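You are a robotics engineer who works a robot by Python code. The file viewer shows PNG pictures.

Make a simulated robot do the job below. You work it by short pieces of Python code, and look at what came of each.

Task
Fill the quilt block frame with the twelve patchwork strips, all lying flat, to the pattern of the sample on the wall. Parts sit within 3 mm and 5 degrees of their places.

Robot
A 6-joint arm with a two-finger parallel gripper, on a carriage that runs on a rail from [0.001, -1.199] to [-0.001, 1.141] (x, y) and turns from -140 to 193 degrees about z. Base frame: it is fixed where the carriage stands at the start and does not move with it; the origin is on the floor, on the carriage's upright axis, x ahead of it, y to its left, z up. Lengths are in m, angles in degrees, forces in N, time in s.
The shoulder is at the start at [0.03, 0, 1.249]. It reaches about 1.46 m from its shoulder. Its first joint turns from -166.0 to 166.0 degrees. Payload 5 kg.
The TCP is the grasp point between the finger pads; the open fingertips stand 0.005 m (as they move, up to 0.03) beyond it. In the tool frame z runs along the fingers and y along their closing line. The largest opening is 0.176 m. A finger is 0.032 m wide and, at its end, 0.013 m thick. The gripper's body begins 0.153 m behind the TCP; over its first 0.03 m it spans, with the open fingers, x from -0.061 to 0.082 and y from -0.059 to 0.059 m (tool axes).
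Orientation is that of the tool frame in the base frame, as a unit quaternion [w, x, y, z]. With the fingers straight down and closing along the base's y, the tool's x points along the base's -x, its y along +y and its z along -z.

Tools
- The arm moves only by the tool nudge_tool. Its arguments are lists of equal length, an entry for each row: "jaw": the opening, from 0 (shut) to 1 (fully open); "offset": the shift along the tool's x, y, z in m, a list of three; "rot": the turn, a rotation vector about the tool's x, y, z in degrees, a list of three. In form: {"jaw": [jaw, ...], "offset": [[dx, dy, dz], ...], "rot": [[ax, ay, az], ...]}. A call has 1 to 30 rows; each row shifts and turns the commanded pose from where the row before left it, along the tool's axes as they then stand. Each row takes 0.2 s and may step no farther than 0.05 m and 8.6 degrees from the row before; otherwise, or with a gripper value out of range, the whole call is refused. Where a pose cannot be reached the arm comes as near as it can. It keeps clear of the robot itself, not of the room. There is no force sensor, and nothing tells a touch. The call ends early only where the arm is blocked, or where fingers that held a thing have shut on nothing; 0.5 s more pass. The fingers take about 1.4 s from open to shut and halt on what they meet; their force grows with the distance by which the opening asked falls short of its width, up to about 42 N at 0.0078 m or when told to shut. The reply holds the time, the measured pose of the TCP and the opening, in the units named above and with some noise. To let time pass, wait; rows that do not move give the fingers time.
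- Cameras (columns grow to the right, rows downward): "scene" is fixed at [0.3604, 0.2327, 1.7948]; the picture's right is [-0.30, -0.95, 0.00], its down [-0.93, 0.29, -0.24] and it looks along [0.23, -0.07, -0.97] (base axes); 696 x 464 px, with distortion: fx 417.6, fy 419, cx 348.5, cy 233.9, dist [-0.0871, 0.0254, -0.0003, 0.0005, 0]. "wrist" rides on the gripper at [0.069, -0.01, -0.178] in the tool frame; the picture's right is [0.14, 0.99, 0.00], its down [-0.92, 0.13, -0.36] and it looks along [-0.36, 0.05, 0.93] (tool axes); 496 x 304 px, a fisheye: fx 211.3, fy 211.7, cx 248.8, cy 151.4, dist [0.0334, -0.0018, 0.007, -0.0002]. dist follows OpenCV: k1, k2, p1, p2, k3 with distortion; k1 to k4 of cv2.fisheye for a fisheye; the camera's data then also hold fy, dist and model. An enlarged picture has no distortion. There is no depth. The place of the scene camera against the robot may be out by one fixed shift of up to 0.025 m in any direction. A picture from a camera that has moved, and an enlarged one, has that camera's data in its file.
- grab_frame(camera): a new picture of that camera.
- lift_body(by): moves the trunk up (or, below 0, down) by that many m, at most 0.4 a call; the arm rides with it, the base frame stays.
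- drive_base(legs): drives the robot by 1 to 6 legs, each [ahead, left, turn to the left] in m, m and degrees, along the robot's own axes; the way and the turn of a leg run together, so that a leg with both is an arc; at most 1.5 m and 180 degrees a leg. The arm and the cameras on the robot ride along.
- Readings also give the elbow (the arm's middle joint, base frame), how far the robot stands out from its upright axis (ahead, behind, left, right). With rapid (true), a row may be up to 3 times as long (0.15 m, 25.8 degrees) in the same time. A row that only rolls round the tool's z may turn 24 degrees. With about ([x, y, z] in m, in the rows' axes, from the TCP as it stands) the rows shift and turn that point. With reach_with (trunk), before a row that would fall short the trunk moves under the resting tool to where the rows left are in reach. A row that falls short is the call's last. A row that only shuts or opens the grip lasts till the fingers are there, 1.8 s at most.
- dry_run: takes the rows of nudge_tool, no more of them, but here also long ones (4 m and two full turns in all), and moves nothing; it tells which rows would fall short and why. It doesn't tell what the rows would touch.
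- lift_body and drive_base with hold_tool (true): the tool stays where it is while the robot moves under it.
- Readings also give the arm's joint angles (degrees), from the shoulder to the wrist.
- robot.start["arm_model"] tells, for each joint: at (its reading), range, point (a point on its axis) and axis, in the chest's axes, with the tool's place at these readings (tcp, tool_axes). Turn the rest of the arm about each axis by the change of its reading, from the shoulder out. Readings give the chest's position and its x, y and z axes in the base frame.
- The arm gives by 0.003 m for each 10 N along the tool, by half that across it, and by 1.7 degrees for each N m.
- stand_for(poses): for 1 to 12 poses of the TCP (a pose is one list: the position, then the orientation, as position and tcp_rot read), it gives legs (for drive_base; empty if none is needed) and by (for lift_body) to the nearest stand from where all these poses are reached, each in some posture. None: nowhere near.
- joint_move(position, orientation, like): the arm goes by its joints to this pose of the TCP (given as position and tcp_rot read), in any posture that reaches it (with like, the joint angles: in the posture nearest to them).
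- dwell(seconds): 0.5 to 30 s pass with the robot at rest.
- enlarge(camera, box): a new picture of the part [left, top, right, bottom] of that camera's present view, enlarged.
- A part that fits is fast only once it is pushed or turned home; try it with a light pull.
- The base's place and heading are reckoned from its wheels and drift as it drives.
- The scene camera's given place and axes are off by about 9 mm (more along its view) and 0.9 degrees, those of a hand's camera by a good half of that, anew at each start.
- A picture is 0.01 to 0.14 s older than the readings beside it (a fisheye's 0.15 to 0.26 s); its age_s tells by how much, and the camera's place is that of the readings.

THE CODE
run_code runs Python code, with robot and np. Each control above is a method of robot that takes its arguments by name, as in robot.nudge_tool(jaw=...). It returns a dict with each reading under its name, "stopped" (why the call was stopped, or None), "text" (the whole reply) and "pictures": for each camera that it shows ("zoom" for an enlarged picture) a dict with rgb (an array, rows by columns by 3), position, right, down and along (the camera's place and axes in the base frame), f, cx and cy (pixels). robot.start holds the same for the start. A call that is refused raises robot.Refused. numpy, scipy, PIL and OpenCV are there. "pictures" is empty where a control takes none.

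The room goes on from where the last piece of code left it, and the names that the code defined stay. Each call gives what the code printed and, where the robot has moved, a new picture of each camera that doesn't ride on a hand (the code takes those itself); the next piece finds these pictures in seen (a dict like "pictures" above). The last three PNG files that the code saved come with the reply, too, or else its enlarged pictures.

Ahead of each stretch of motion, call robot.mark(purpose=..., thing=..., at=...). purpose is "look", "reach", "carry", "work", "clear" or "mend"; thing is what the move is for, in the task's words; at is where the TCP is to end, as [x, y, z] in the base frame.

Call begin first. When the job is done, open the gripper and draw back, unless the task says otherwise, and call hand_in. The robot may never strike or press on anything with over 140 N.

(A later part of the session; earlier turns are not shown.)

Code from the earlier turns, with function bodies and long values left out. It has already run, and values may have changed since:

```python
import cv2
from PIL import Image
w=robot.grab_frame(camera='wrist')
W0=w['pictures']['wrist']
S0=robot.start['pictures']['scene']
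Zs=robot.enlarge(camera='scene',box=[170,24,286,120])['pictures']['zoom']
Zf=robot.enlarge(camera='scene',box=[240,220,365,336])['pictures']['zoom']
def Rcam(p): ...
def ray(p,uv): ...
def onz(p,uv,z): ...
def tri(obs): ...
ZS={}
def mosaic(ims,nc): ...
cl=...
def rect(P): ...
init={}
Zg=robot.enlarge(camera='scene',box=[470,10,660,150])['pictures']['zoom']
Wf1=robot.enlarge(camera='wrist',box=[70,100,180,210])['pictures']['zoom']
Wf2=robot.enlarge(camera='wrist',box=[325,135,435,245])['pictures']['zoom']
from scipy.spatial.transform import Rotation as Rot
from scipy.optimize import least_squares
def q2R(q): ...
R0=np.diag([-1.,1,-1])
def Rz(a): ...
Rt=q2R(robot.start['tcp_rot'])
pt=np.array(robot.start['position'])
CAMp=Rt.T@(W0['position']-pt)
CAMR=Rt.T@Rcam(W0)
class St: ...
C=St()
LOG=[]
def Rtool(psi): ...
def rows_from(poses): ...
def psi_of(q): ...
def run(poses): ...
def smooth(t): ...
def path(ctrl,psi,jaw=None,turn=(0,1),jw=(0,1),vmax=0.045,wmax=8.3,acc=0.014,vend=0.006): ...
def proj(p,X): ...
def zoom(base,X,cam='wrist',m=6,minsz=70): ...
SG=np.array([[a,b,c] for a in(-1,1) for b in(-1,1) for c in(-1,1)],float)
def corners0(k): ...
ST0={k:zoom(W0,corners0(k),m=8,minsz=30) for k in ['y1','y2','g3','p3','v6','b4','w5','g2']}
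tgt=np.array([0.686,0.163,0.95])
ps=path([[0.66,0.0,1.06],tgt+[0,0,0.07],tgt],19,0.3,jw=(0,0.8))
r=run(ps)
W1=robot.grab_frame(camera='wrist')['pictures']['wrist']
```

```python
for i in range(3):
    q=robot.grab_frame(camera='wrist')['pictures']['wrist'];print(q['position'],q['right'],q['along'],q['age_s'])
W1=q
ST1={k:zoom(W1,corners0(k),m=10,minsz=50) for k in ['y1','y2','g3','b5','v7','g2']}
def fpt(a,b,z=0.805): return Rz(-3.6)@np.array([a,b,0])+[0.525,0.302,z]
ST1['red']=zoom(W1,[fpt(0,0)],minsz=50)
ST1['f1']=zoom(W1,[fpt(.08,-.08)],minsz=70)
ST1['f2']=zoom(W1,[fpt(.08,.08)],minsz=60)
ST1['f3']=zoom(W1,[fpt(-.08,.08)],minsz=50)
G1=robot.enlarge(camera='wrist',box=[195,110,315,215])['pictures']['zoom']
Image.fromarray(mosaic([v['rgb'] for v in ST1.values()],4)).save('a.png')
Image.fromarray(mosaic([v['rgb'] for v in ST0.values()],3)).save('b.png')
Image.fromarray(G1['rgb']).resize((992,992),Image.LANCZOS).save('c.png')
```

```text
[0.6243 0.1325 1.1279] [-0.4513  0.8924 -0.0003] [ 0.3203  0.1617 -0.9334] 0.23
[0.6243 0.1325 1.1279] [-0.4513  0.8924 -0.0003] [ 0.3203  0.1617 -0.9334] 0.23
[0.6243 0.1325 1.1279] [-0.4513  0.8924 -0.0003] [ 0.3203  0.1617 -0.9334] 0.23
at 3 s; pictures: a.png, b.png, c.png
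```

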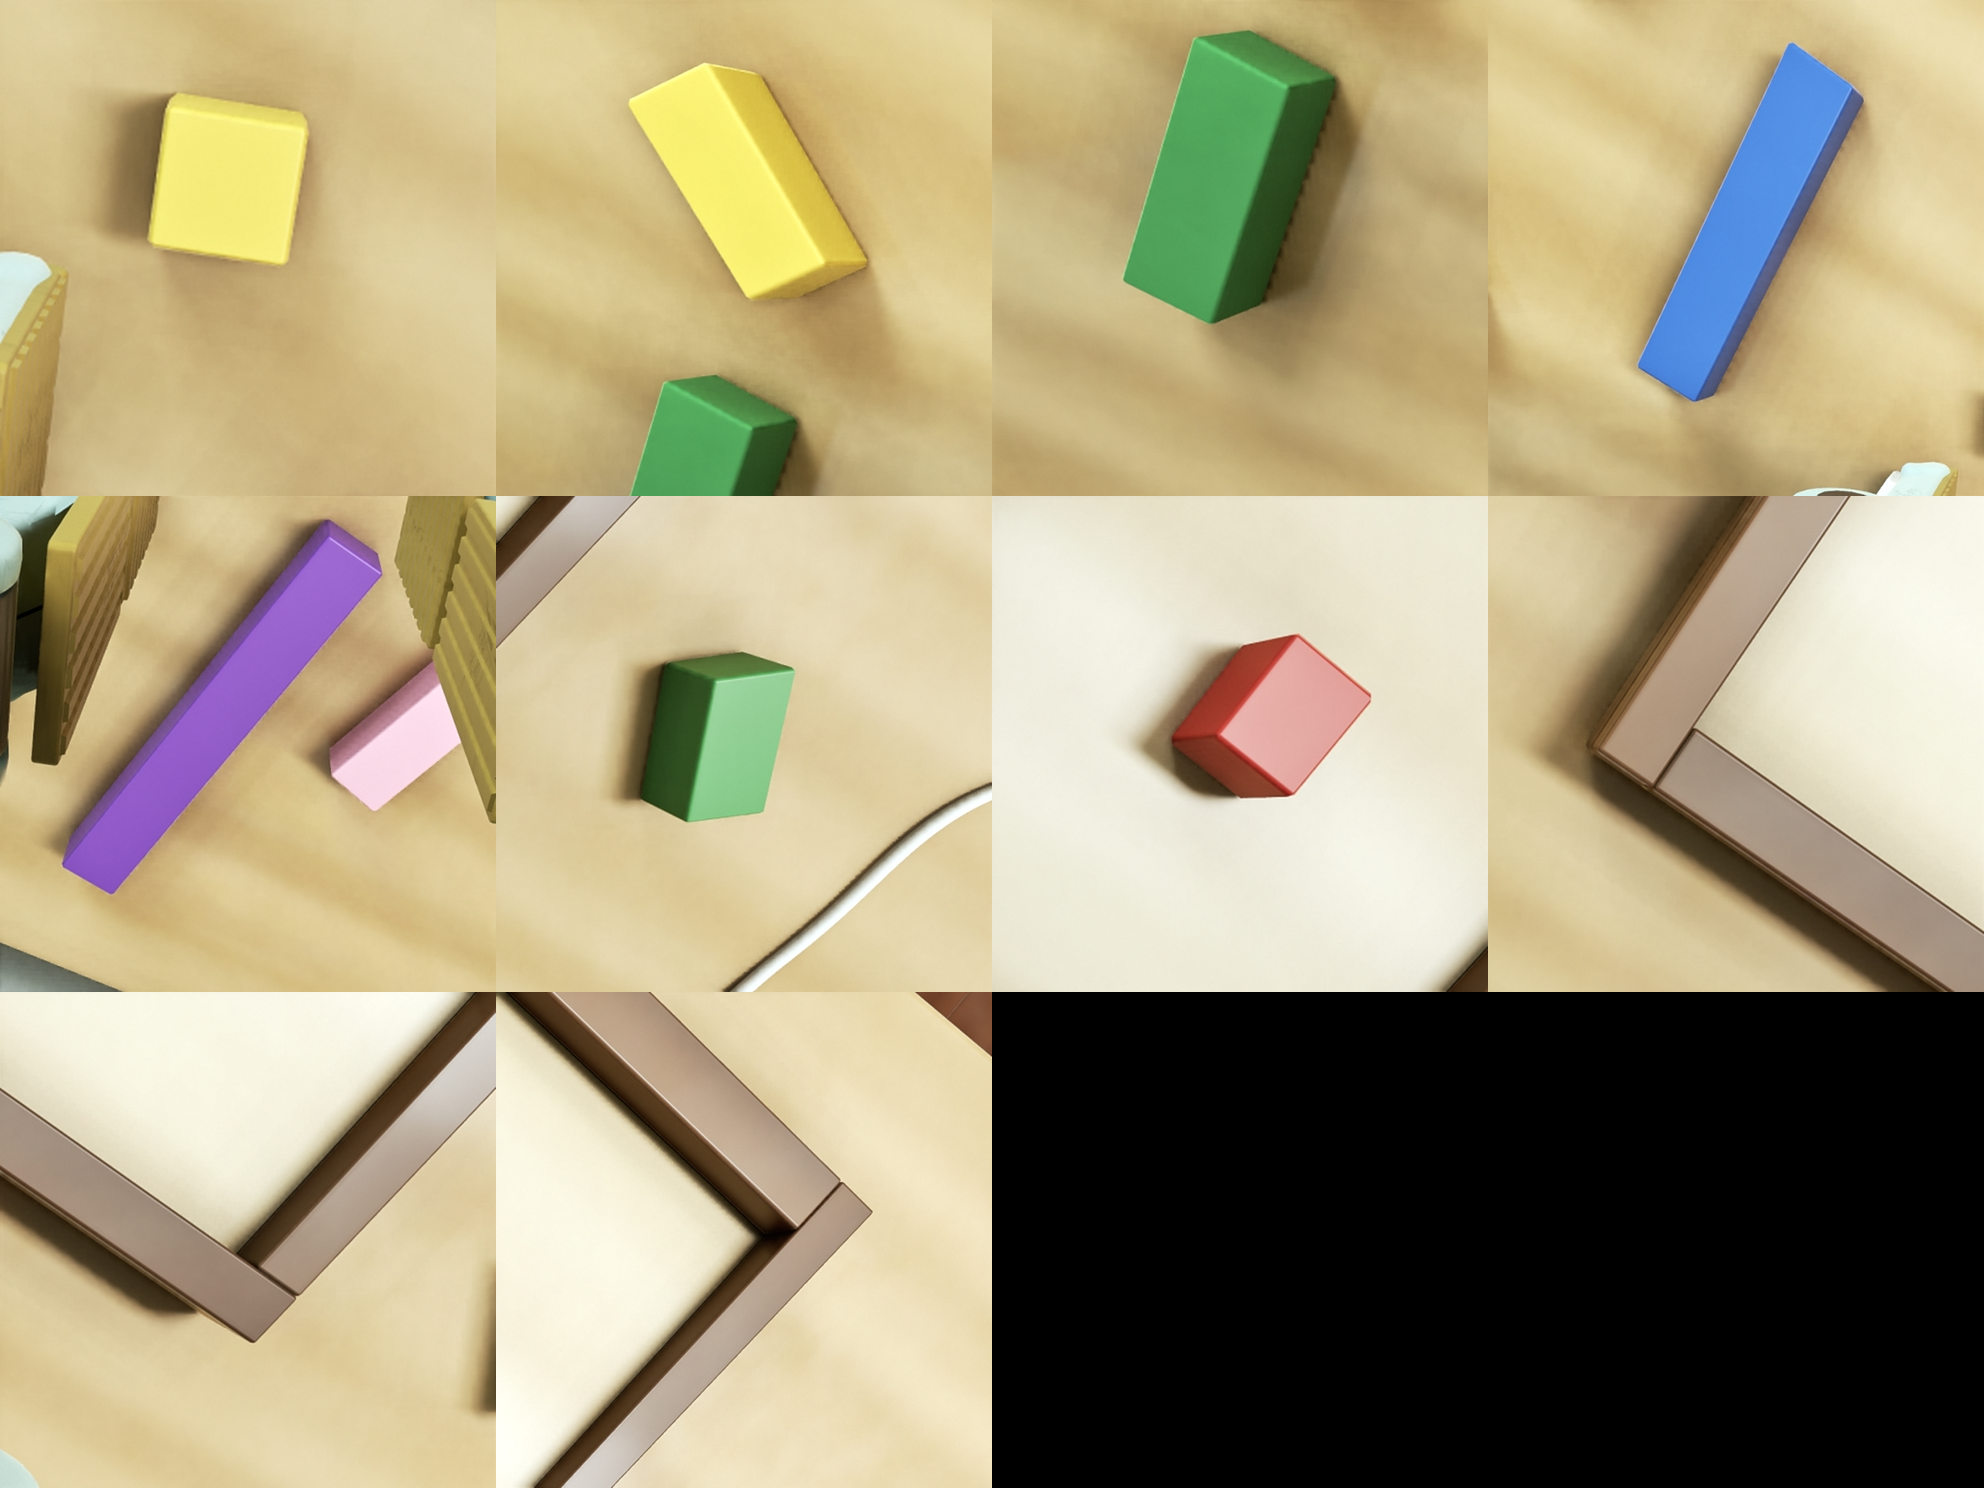

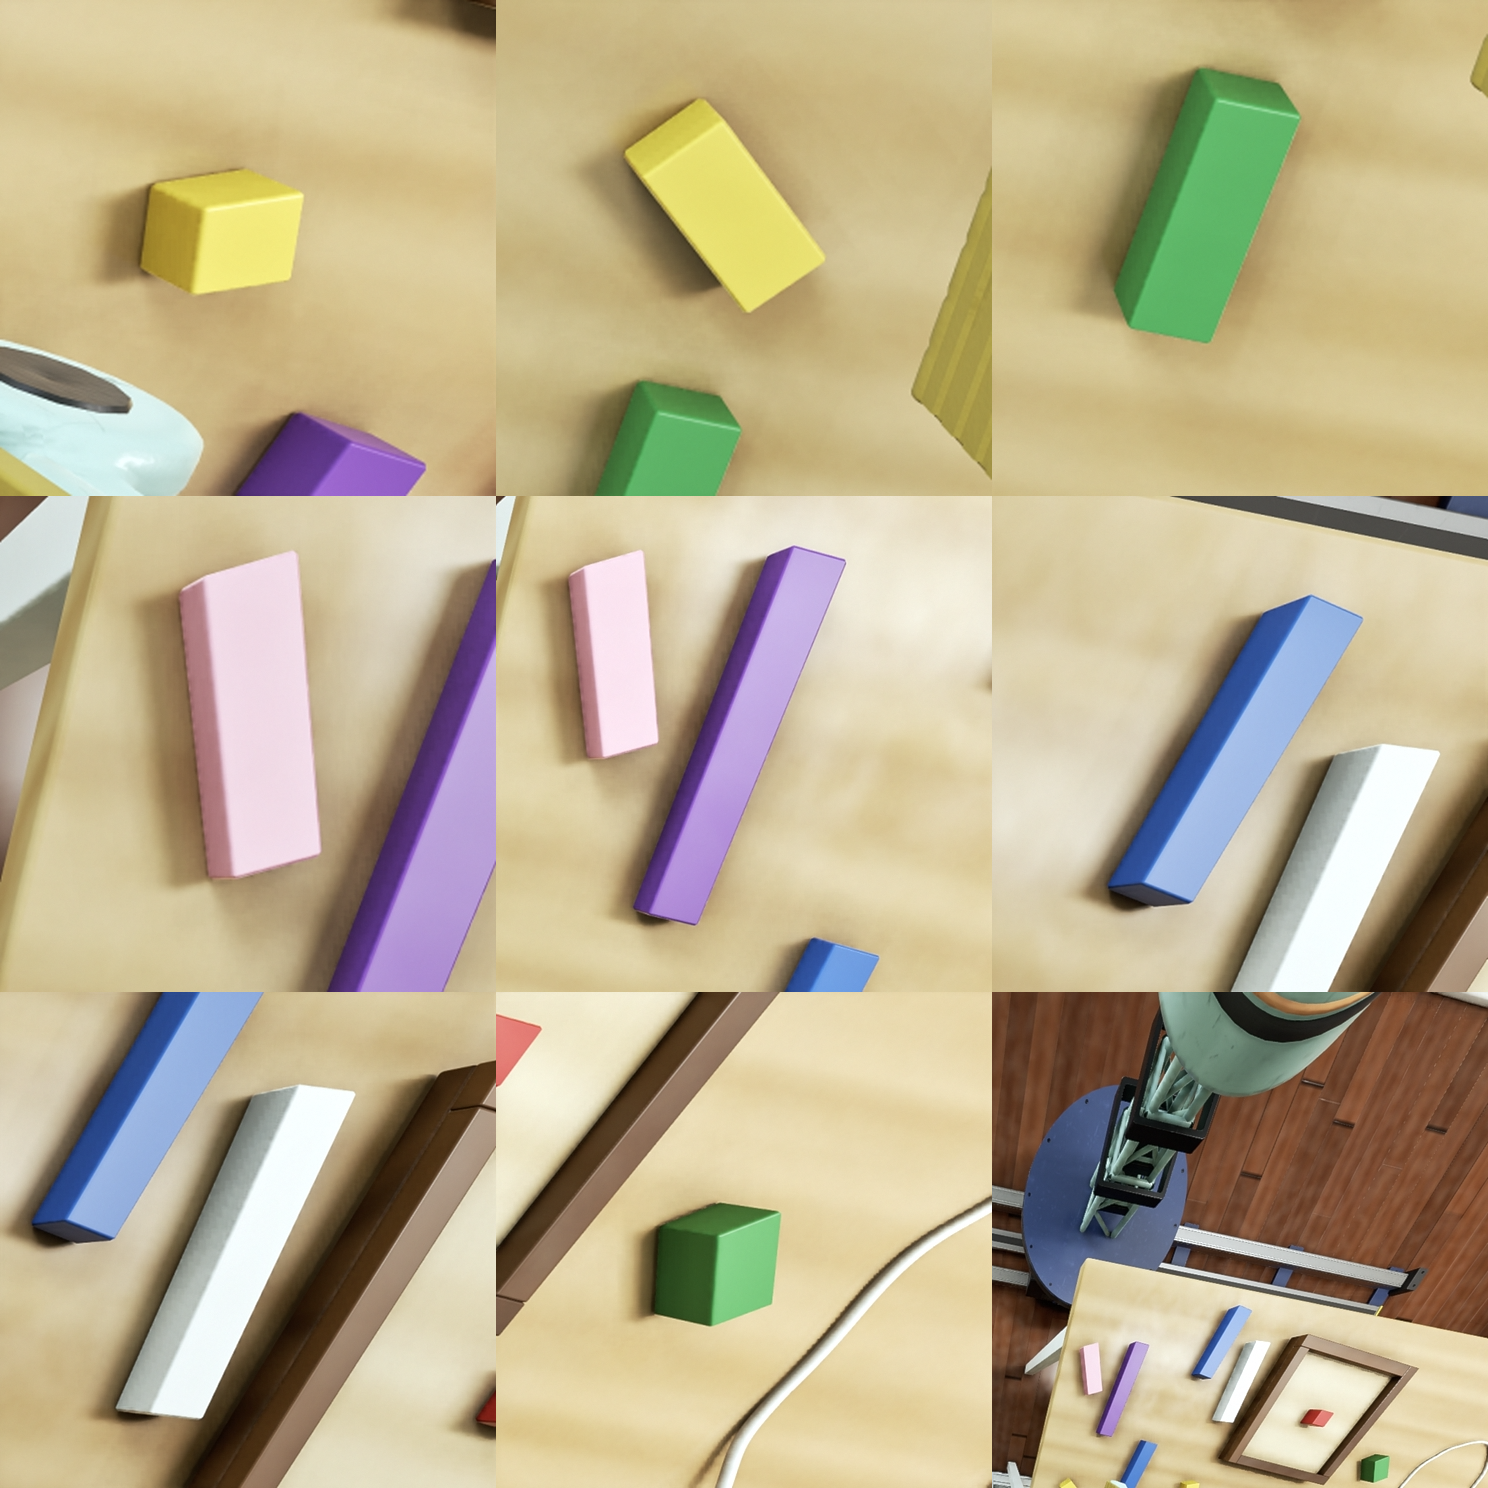

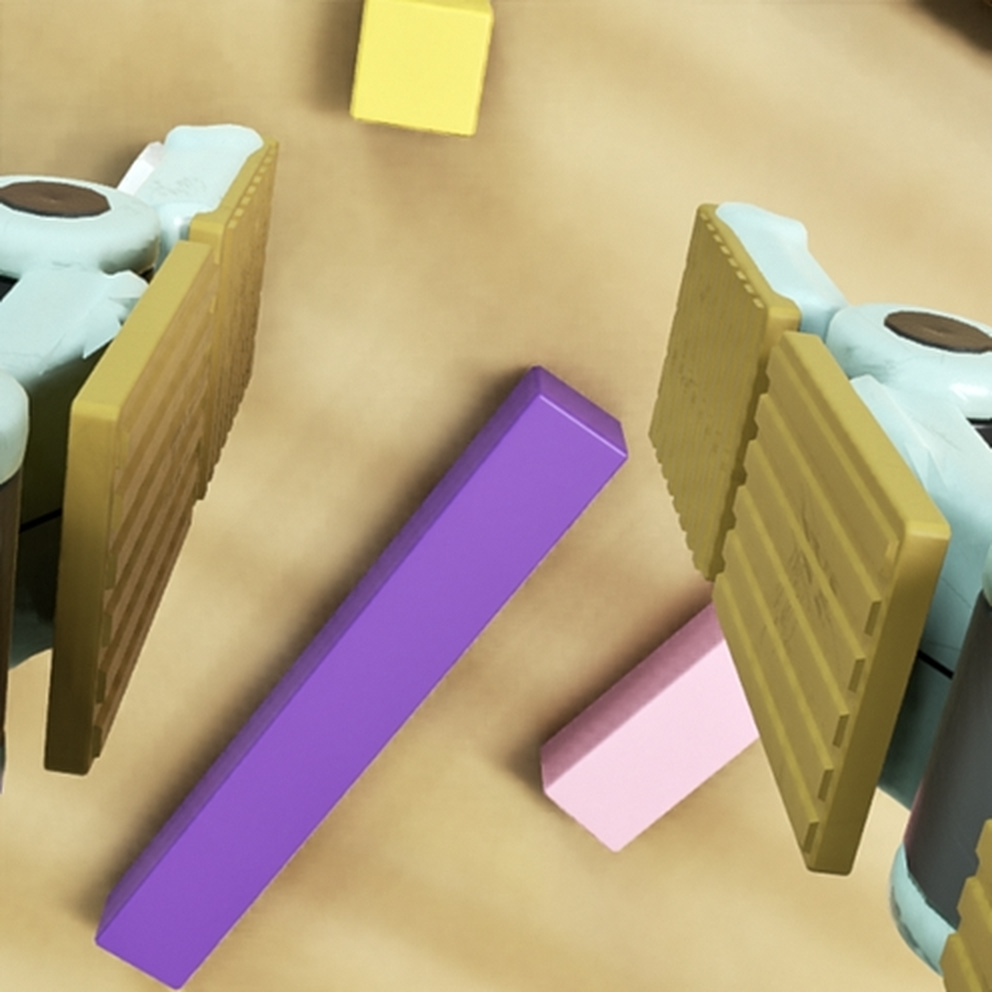

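```python
NAMES=['y1','y2','g2','g3','p3','p4','b4','b5','w5','w6','v6','v7']
def orth(M): U,_,V=np.linalg.svd(M); return U@V
CAMR0=orth(Rtool(19).T@Rcam(W1)+Rtool(0).T@Rcam(W0)); CAMp0=np.array([0.0686,-0.010,-0.178])
SCR=orth(Rcam(S0))
P={};PRI={}
def addp(k,v,sig): P[k]=np.array(v,float);PRI[k]=(np.array(v,float),np.array(sig,float)*np.ones(len(v)))
d2r=np.pi/180
addp('sc',[0]*6,[.015]*3+[1*d2r]*3);addp('wc',[0]*6,[.006]*3+[.6*d2r]*3)
addp('dim',[0.024,0.0005,0.024],[.002,.001,.005])  # unit, shortfall, height
addp('r',[0.0008],[.0004]);addp('zt',[0.797],[.03])
addp('fr',[0.525,0.302,-3.6*d2r],[.03,.03,.1]);addp('fd',[0.086,0.102,0.006,0.012],[.003,.003,.004,.004]) # half inner, half outer, floor, wall
addp('red',[0.525,0.302,-3.6*d2r],[.03,.03,.1])
for k in NAMES: addp(k,[init[k][0][0],init[k][0][1],init[k][3]*d2r],[.03,.03,.1])
STN={}
def add_station(n,p,psi,w,views,objs):
    STN[n]=dict(p=np.array(p),psi=psi,w=w,views=[v for v in views if v is not None],objs=list(objs),meas=None)
    addp('s'+n,[0]*6,[.0005]*3+[.08*d2r]*3)
def toolpose(P,n):
    s=STN[n];d=P['s'+n];return s['p']+d[:3],Rot.from_rotvec(d[3:]).as_matrix()@Rtool(s['psi'])
def wcam(P): return CAMp0+P['wc'][:3],CAMR0@Rot.from_rotvec(P['wc'][3:]).as_matrix()
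def campose(P,n):
    if n.startswith('S'): return S0['position']+P['sc'][:3],SCR@Rot.from_rotvec(P['sc'][3:]).as_matrix()
    p,R=toolpose(P,n);cp,cR=wcam(P);return p+R@cp,R@cR
def rz(a): c,s=np.cos(a),np.sin(a);return np.array([[c,-s,0],[s,c,0],[0,0,1]])
def box(P,key,n=None):
    u,g,H=P['dim'];zt=P['zt'][0];hi,ho,fl,wl=P['fd']
    if key.startswith('F'):
        x,y,a=P['fr']
        if key=='Fb': return np.array([x,y,zt+fl/2]),rz(a),np.array([ho,ho,fl/2])
        R=rz(a+int(key[1])*np.pi/2)
        return np.array([x,y,zt+fl+wl/2])+R@[0,(hi+ho)/2,0],R,np.array([ho,(ho-hi)/2,wl/2])
    nu=1 if key.startswith('red') else int(key[1]);hs=np.array([nu*u-g,u-g,H])/2;v=P[key]
    if '@h' in key:
        p,R=toolpose(P,n);return p+R@v[:3],R@Rot.from_rotvec(v[3:]).as_matrix()@R0@rz(np.pi/2),hs
    z=zt+H/2+(fl if (key.startswith('red') or '@f' in key) else 0)
    return np.array([v[0],v[1],z]),rz(v[2]),hs
FR=['F0','F1','F2','F3','Fb']
def cray(p,uv):
    uv=np.atleast_2d(np.array(uv,float));d=np.c_[(uv[:,0]-p['cx'])/p['f'],(uv[:,1]-p['cy'])/p['f'],np.ones(len(uv))];return d/np.linalg.norm(d,axis=1,keepdims=True)
def diag(q):
    q=np.c_[np.array(q,float),np.ones(4)];x=np.cross(np.cross(q[0],q[2]),np.cross(q[1],q[3]));return x[:2]/x[2]
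ALL0=NAMES+['red']+FR
STN['S0']=dict(views=list(ZS.values()),objs=ALL0,meas=None)
add_station('0',[0.6390,-0.2404,1.0577],0,0.1762,[v for k,v in ST0.items() if k!='fr']+[Wf2],ALL0)
add_station('1',C.p,C.psi,0.0526,list(ST1.values())+[G1],ALL0)
PT=[]
for k,(i,j,pts) in cl.items(): PT.append(('S0',k,np.array([0,0,1.]),cray(ZS[k],diag(pts)-[400*i-148,460*j])[0]))
PT.append(('S0','red',np.array([0,0,1.]),cray(Zf,diag([(628,418),(708,400),(725,477),(645,496)])/2)[0]))
for k,pts in {'y1':[(167,106),(307,124),(288,265),(149,244)],'y2':[(629,102),(707,63),(832,262),(751,299)],'g3':[(1195,38),(1288,85),(1213,324),(1123,279)],'b5':[(1790,42),(1853,86),(1696,402),(1638,367)],'v7':[(329,537),(382,574),(112,895),(62,863)],'g2':[(716,681),(794,667),(764,811),(689,822)],'red':[(1221,735),(1297,634),(1372,698),(1294,796)]}.items():
    PT.append(('1',k,np.array([0,0,1.]),cray(ST1[k],diag(pts)%496)[0]))
for k,pts in {'y1':[(203,208),(303,193),(291,280),(192,294)],'y2':[(643,177),(721,120),(826,259),(748,313)],'g3':[(1216,98),(1300,116),(1210,344),(1129,328)],'p3':[(205,576),(296,550),(321,853),(233,877)],'v6':[(794,546),(846,560),(697,925),(648,913)],'b4':[(1311,595),(1363,618),(1191,903),(1141,883)],'w5':[(299,1085),(355,1092),(202,1418),(151,1413)],'g2':[(717,1236),(781,1212),(772,1304),(711,1326)]}.items():
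    PT.append(('0',k,np.array([0,0,1.]),cray(ST0[k],diag(pts)%496)[0]))
for st,v,uv,key,loc in [('1',ST1['f1'],np.array((1594,751))%496,'F2',[-1,1,1]),('1',ST1['f2'],np.array((254,1343))%496,'F0',[1,1,1]),('1',ST1['f3'],np.array((872,1212))%496,'F0',[-1,1,1]),
  ('S0',Zf,(140.5,103),'F0',[1,1,1]),('S0',Zf,(467,25.5),'F2',[-1,1,1]),('S0',Zf,(545,354),'F2',[1,1,1]),('S0',Zf,(204,438),'F0',[-1,1,1])]:
    PT.append((st,key,np.array(loc,float),cray(v,uv)[0]))
addp('tip0',[0.1762,0.005],[.0004,.0003]);addp('tip1',[0.0526,0.03],[.0006,.003]);addp('pw',[0.0157],[.0004])
TIP=[('tip0',1,-1,cray(Wf1,(837/2,238/2))[0]),('tip0',-1,-1,cray(Wf1,(839/2,448/2))[0]),('tip0',1,1,cray(Wf2,(138/2,161/2))[0]),('tip0',-1,1,cray(Wf2,(80/2,328/2))[0]),
     ('tip1',1,-1,cray(G1,(278/2,142/2))[0]),('tip1',1,1,cray(G1,(699/2,204/2))[0]),('tip1',-1,1,cray(G1,(649/2,438/2))[0])]
def res_pts(P):
    out=[];cp={}
    for st,key,loc,d in PT:
        if st not in cp: cp[st]=campose(P,st)
        o,R=cp[st];c,Rb,hs=box(P,key,st);X=R.T@(c+Rb@(loc*hs)-o);out.append((X[:2]-d[:2]/d[2]*X[2])*d[2]/0.0005)
    return np.concatenate(out)
def res_tip(P):
    o,R=wcam(P);out=[]
    for k,sx,sy,d in TIP:
        X=R.T@(np.array([sx*P['pw'][0],sy*P[k][0]/2,P[k][1]])-o);out.append((X[:2]-d[:2]/d[2]*X[2])/0.0003)
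    return np.concatenate(out)
def solve(keys,funs,nfev=15):
    sl={};i=0
    for k in keys: sl[k]=slice(i,i+len(P[k]));i+=len(P[k])
    mu=np.concatenate([PRI[k][0] for k in keys]);sg=np.concatenate([PRI[k][1] for k in keys])
    def f(x):
        Q=dict(P)
        for k in keys: Q[k]=x[sl[k]]
        return np.concatenate([g(Q) for g in funs]+[(x-mu)/sg])
    s=least_squares(f,np.concatenate([P[k] for k in keys]),x_scale='jac',max_nfev=nfev)
    for k in keys: P[k]=s.x[sl[k]].copy()
    sd=np.sqrt(np.diag(np.linalg.inv(s.jac.T@s.jac)))
    return {k:sd[sl[k]] for k in keys}
keys=['sc','wc','zt','fr','fd','red','s0','s1','tip0','tip1','pw']+NAMES
sd=solve(keys,[res_pts,res_tip],40)
for k in keys: print(k,P[k],sd[k])
print(res_pts(P).round(1),res_tip(P).round(1))
```

```text
sc [ 0.0023 -0.0151 -0.0138 -0.0034 -0.0046  0.0159] [0.0051 0.0053 0.0029 0.005  0.0056 0.002 ]
wc [-0.0051 -0.0021  0.0072 -0.0077  0.0002 -0.0162] [0.0006 0.0004 0.0006 0.0031 0.0018 0.0014]
zt [0.7898] [0.0011]
fr [ 0.5249  0.2921 -0.077 ] [0.0008 0.001  0.0025]
fd [0.086  0.1009 0.0122 0.0157] [0.003  0.0004 0.0013 0.0012]
red [ 0.5247  0.2916 -0.0628] [0.0009 0.0011 0.1   ]
s0 [ 0.0002 -0.      0.      0.0016 -0.0003  0.0009] [0.0005 0.0005 0.0005 0.0012 0.0013 0.0011]
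s1 [-0.0001  0.0001 -0.     -0.0012 -0.0004 -0.0013] [0.0005 0.0005 0.0005 0.0013 0.0013 0.0012]
tip0 [0.1762 0.005 ] [0.0004 0.0003]
tip1 [0.0526 0.0295] [0.0004 0.0008]
pw [0.0158] [0.0001]
y1 [ 0.6806  0.1514 -1.2369] [0.0008 0.0008 0.1   ]
y2 [ 0.7229 -0.0725  0.8816] [0.0009 0.0007 0.1   ]
g2 [0.5897 0.4787 0.663 ] [0.001  0.0017 0.1   ]
g3 [ 0.813  -0.0684 -0.0576] [0.001  0.0008 0.1   ]
p3 [ 0.5099 -0.101   0.4281] [0.0009 0.0007 0.1   ]
p4 [ 0.766   0.2727 -0.2797] [0.0011 0.0012 0.1   ]
b4 [ 0.4449  0.0878 -0.1464] [0.0009 0.0008 0.1   ]
b5 [ 0.6667  0.0335 -0.09  ] [0.0008 0.0007 0.1   ]
w5 [0.4932 0.1481 0.0591] [0.0009 0.0008 0.1   ]
w6 [ 0.7929  0.1133 -0.1327] [0.0011 0.0009 0.1   ]
v6 [ 0.5343 -0.0413 -0.0555] [0.0008 0.0007 0.1   ]
v7 [ 0.8107  0.2011 -0.1345] [0.001  0.0009 0.1   ]
[ 0.4  0.2  0.2 -0.2  0.4 -0.   0.  -0.5 -0.5 -0.2 -0.   0.  -0.1 -0.1 -0.3 -0.6 -0.1 -0.2 -0.   0.   0.   1.8  0.3  0.9 -0.3  0.   0.7  0.1 -0.5  0.1 -0.2
  0.1  0.3 -0.7 -0.4  1.  -0.4  0.3 -0.2 -0.3 -0.5  0.4  0.7 -0.2  0.3 -0.5 -0.4 -0.5 -1.   1.6 -0.1 -0.2  0.  -0.3  1.   0.1  2.1 -0.7 -1.7 -0.5  0.3  0.4
 -1.  -0.2 -0.1 -0.4  1.5 -0.8 -0.4  0.2] [-0.4  0.6  0.2  0.2  0.6 -0.6 -0.6 -0.3  0.1 -0.3  0.1  0.6 -0.1 -0.2]
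at 3 s; pictures: none, as the robot has not moved
```

```python
EDG=[]
for ax in range(3):
    o=[i for i in range(3) if i!=ax]
    for a in(-1,1):
        for b in(-1,1):
            s=np.zeros(3);s[o[0]]=a;s[o[1]]=b;EDG.append((ax,o,s))
def ext(w): return float(np.interp(w,EXT[0],EXT[1]))
EXT=[[0,0.0526,0.09,0.12,0.15,0.1762],[0.026,0.0295,0.028,0.0235,0.0155,0.005]]
def fingers(P,n):
    p,R=toolpose(P,n);w=STN[n]['w'];e=ext(w);B=[]
    for s in(-1,1):
        B.append((p+R@[0,s*(w/2+0.007),e-0.02],R,np.array([0.018,0.0085,0.0215])))
        B.append((p+R@[0,s*(w/2+0.015),e-0.072],R,np.array([0.021,0.0165,0.04])))
        a=np.array([0,s*(w/2+0.012),e-0.10]);b=np.array([0,s*0.04,-0.16]);z=(a-b)/np.linalg.norm(a-b);Rl=np.stack([[1,0,0],np.cross(z,[1,0,0]),z],1)
        B.append((p+R@((a+b)/2),R@Rl,np.array([0.02,0.018,np.linalg.norm(a-b)/2])))
    B.append((p+R@[0,0,-0.19],R,np.array([0.04,0.059,0.037])))
    return B
def hit(o,X,b,mg=0.0):
    c,R,h=b;h=h+mg;ol=R.T@(o-c);D=(X-o)@R;D=np.where(abs(D)<1e-12,1e-12,D)
    t1=(-h-ol)/D;t2=(h-ol)/D;tn=np.minimum(t1,t2).max(1);tf=np.maximum(t1,t2).min(1)
    return (tn<tf)&(tf>0)&(tn<1-0.0015/np.linalg.norm(X-o,axis=1))
def feat(v):
    if 'lab' not in v:
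        L=cv2.cvtColor(v['rgb'].astype(np.float32)/255,cv2.COLOR_RGB2Lab)*np.array([0.7,1,1],np.float32);v['lab']=cv2.GaussianBlur(L,(0,0),0.6)
    return v['lab']
def pj(v,o,R,X): c=(X-o)@R;return c[:,:2]/c[:,2:]*v['f']+[v['cx'],v['cy']],c[:,2]
def model_edges(n,step=0.002):
    o,R=campose(P,n);s=STN[n];BX={k:box(P,k,n) for k in s['objs']};r=P['r'][0];out=[]
    occ=[] if n.startswith('S') else fingers(P,n)
    for k,(c,Rb,h) in BX.items():
        ol=Rb.T@(o-c)
        for ax,oo,sg in EDG:
            if k=='Fb':
                if sg[2]!=-1: continue
            elif k[0]=='F' and (ax!=0 or (sg[1]==1 and sg[2]==-1)): continue
            vis=[sg[i]*ol[i]>h[i] for i in oo]
            if not any(vis): continue
            sil=not all(vis)
            hl=h[ax]-0.0025
            if k[0]=='F' and k!='Fb' and sg[1]==-1: hl=P['fd'][0]-0.003
            m=max(5,min(40,int(2*hl/step)));t=np.linspace(-hl,hl,m);e=Rb[:,ax]
            a=c+Rb@(sg*(h-r));nn=np.cross(a-o,e);nn/=np.linalg.norm(nn);ow=Rb@sg/np.sqrt(2);sn=1. if nn@ow>0 else -1.
            X=a+t[:,None]*e+(r*sn*nn if sil else r*ow)
            ok=np.ones(m,bool)
            for k2,b in BX.items():
                if k2!=k and not(k2=='Fb' and (k[0]=='F' or '@' in k or k=='red')): ok&=~hit(o,X,b,0.0 if (k[0]=='F' and k2[0]=='F') else 0.0002)
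            for b in occ: ok&=~hit(o,X,b)
            if ok.any(): out.append((k,ax,sg,sil,sn,X[ok],e,nn))
    return o,R,out
def measure(n,rad,only=None,thr=1.5):
    o,R,E=model_edges(n);M=[]
    for vi,v in enumerate(STN[n]['views']):
        F=feat(v);H,Wd=F.shape[:2]
        for k,ax,sg,sil,sn,X,e,nn in E:
            if only is not None and k not in only: continue
            if not sil: continue
            uv,z=pj(v,o,R,X);ok=(z>0.02)&(uv[:,0]>6)&(uv[:,0]<Wd-7)&(uv[:,1]>6)&(uv[:,1]<H-7)
            if ok.sum()<3: continue
            uv=uv[ok];Xo=X[ok];tg=pj(v,o,R,Xo+e*1e-3)[0]-uv;tg/=np.linalg.norm(tg,axis=1,keepdims=True);nr=np.c_[-tg[:,1],tg[:,0]]
            ppm=abs(((pj(v,o,R,Xo+nn*1e-3)[0]-uv)*nr).sum(1)).mean()*1000
            rp=max(2.5,rad*ppm);ss=np.arange(-rp-1,rp+1.01,0.5)
            G=uv[:,None,None,:]+ss[None,:,None,None]*nr[:,None,None,:]+np.array([-2,-1,0,1,2.])[None,None,:,None]*tg[:,None,None,:]
            G2=G.reshape(len(uv),-1,2).astype(np.float32)
            pr=cv2.remap(F,G2[...,0],G2[...,1],cv2.INTER_LINEAR,borderMode=cv2.BORDER_REPLICATE).reshape(len(uv),len(ss),5,3).mean(2)
            g=np.linalg.norm(pr[:,2:]-pr[:,:-2],axis=2);s2=ss[1:-1]
            i=np.argmax(g*np.exp(-0.5*(s2/rp)**2),1);good=(i>0)&(i<len(s2)-1);i=np.clip(i,1,len(s2)-2);ar=np.arange(len(i))
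            a,b,c=g[ar,i-1],g[ar,i],g[ar,i+1];off=s2[i]+0.5*np.clip(0.5*(a-c)/np.minimum(a-2*b+c,-1e-6),-1,1)
            good&=b>thr
            if good.sum()<2: continue
            q=(uv+off[:,None]*nr)[good]
            sig=np.hypot(0.7/ppm,0.00015)*(1.5 if sg[2]==-1 else 1)*np.sqrt(max(1,good.sum()/3))
            M.append(dict(k=k,ax=ax,sg=sg,sn=sn,d=cray(v,q),uv=q,vi=vi,sig=sig,c=max(1.0/ppm,0.0002,rad/4)))
    STN[n]['meas']=M
    if M:
        ks=sorted({m['k'] for m in M});rep=lambda f:np.concatenate([np.repeat(np.array([f(m)]),len(m['d']),0) for m in M])
        STN[n]['A']=dict(ks=ks,ki=rep(lambda m:ks.index(m['k'])),ax=rep(lambda m:m['ax']),sg=rep(lambda m:m['sg']),sn=rep(lambda m:m['sn']),sig=rep(lambda m:m['sig']),c=rep(lambda m:m['c']),d=np.concatenate([m['d'] for m in M]))
    else: STN[n]['A']=None
def raw(P,n):
    A=STN[n]['A'];o,R=campose(P,n);B=[box(P,k,n) for k in A['ks']];r=P['r'][0]
    c=np.array([b[0] for b in B])[A['ki']];Rb=np.array([b[1] for b in B])[A['ki']];h=np.array([b[2] for b in B])[A['ki']]
    a=c+np.einsum('nij,nj->ni',Rb,A['sg']*(h-r));e=Rb[np.arange(len(c)),:,A['ax']]
    nn=np.cross(A['d']@R.T,e);nn/=np.linalg.norm(nn,axis=1,keepdims=True)
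    return -((a-o)*nn).sum(1)*A['sn']-r
def res_edges(ns):
    def f(P):
        out=[np.zeros(0)]
        for n in ns:
            A=STN[n]['A']
            if A is None: continue
            x=raw(P,n);out.append(np.sign(x)*A['c']*np.sqrt(np.log1p((x/A['c'])**2))/A['sig'])
        return np.concatenate(out)
    return f
def overlay(n,idx=None,sc=1):
    o,R,E=model_edges(n,0.001);ims=[]
    for vi,v in enumerate(STN[n]['views']):
        if idx is not None and vi not in idx: continue
        im=cv2.resize(v['rgb'],None,fx=sc,fy=sc,interpolation=cv2.INTER_CUBIC)
        for k,ax,sg,sil,sn,X,e,nn in E:
            uv,z=pj(v,o,R,X)
            for u in uv[(z>0.02)&(abs(uv).max(1)<2000)]: cv2.circle(im,tuple(np.round(((u+0.5)*sc-0.5)*16).astype(int).tolist()),16,(255,0,0) if sil else (0,255,255),-1,cv2.LINE_AA,4)
        ims.append(im)
    return ims
import time
t0=time.time();ns=['S0','0','1'];keys2=keys+['dim']
for rad in (0.004,0.003,0.002,0.0012,0.001):
    for n in ns: measure(n,rad)
    sd=solve(keys2+(['r'] if rad<0.0015 else []),[res_edges(ns),res_tip],10)
for k in keys2+['r']: print(k,P[k],sd[k])
print(P['dim']*1000,P['fd']*1000,time.time()-t0,[(n,len(raw(P,n)),np.median(abs(raw(P,n)))*1000) for n in ns])
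Image.fromarray(mosaic(overlay('1'),4)).save('a.png');Image.fromarray(mosaic(overlay('0'),3)).save('b.png');Image.fromarray(mosaic(overlay('S0',[0,8,13,14]),2)).save('c.png')
```

```text
sc [-0.0037 -0.0112 -0.0216  0.0062 -0.0014  0.0173] [0.0011 0.0013 0.0013 0.001  0.0011 0.0013]
wc [-0.0058 -0.0015  0.0069 -0.0036 -0.0019 -0.0157] [0.0003 0.0003 0.0006 0.0011 0.0011 0.0012]
zt [0.7973] [0.001]
fr [ 0.5258  0.2896 -0.0762] [0.0006 0.0008 0.0015]
fd [0.0837 0.1    0.0136 0.0111] [0.0002 0.0002 0.0002 0.0002]
red [ 0.5254  0.2898 -0.0712] [0.0006 0.0008 0.0071]
s0 [ 0.0003 -0.     -0.0001  0.0038 -0.0025  0.0011] [0.0004 0.0005 0.0004 0.001  0.0011 0.0009]
s1 [-0.0003  0.0001  0.0001 -0.0041  0.0012 -0.0019] [0.0004 0.0005 0.0004 0.001  0.0011 0.0009]
tip0 [0.1762 0.005 ] [0.0004 0.0003]
tip1 [0.0526 0.0297] [0.0004 0.0008]
pw [0.0158] [0.0001]
y1 [ 0.6801  0.1503 -1.241 ] [0.0005 0.0005 0.0057]
y2 [ 0.7226 -0.0735  0.8456] [0.0005 0.0004 0.0035]
g2 [0.59   0.4752 0.6463] [0.0008 0.0011 0.0053]
g3 [ 0.8126 -0.0694 -0.068 ] [0.0006 0.0004 0.0023]
p3 [ 0.5108 -0.1008  0.4065] [0.0005 0.0004 0.0037]
p4 [ 0.7654  0.2707 -0.2965] [0.0007 0.0007 0.0024]
b4 [ 0.4462  0.0873 -0.1578] [0.0005 0.0006 0.0025]
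b5 [ 0.6666  0.0325 -0.1062] [0.0005 0.0004 0.0018]
w5 [0.4941 0.1472 0.0462] [0.0005 0.0006 0.0021]
w6 [ 0.7926  0.112  -0.1471] [0.0006 0.0005 0.0018]
v6 [ 0.5358 -0.0418 -0.0708] [0.0004 0.0004 0.0019]
v7 [ 0.8104  0.1991 -0.1496] [0.0007 0.0006 0.0016]
dim [0.024  0.0004 0.0183] [0.     0.0001 0.0001]
r [0.0018] [0.0001]
[24.0029  0.4086 18.2749] [ 83.7336 100.016   13.6483  11.1485] 7.894934415817261 [('S0', 4003, np.float64(0.08550422640112997)), ('0', 1397, np.float64(0.07281635126115131)), ('1', 1013, np.float64(0.060592406905329896))]
at 3 s; pictures: a.png, b.png, c.png
```

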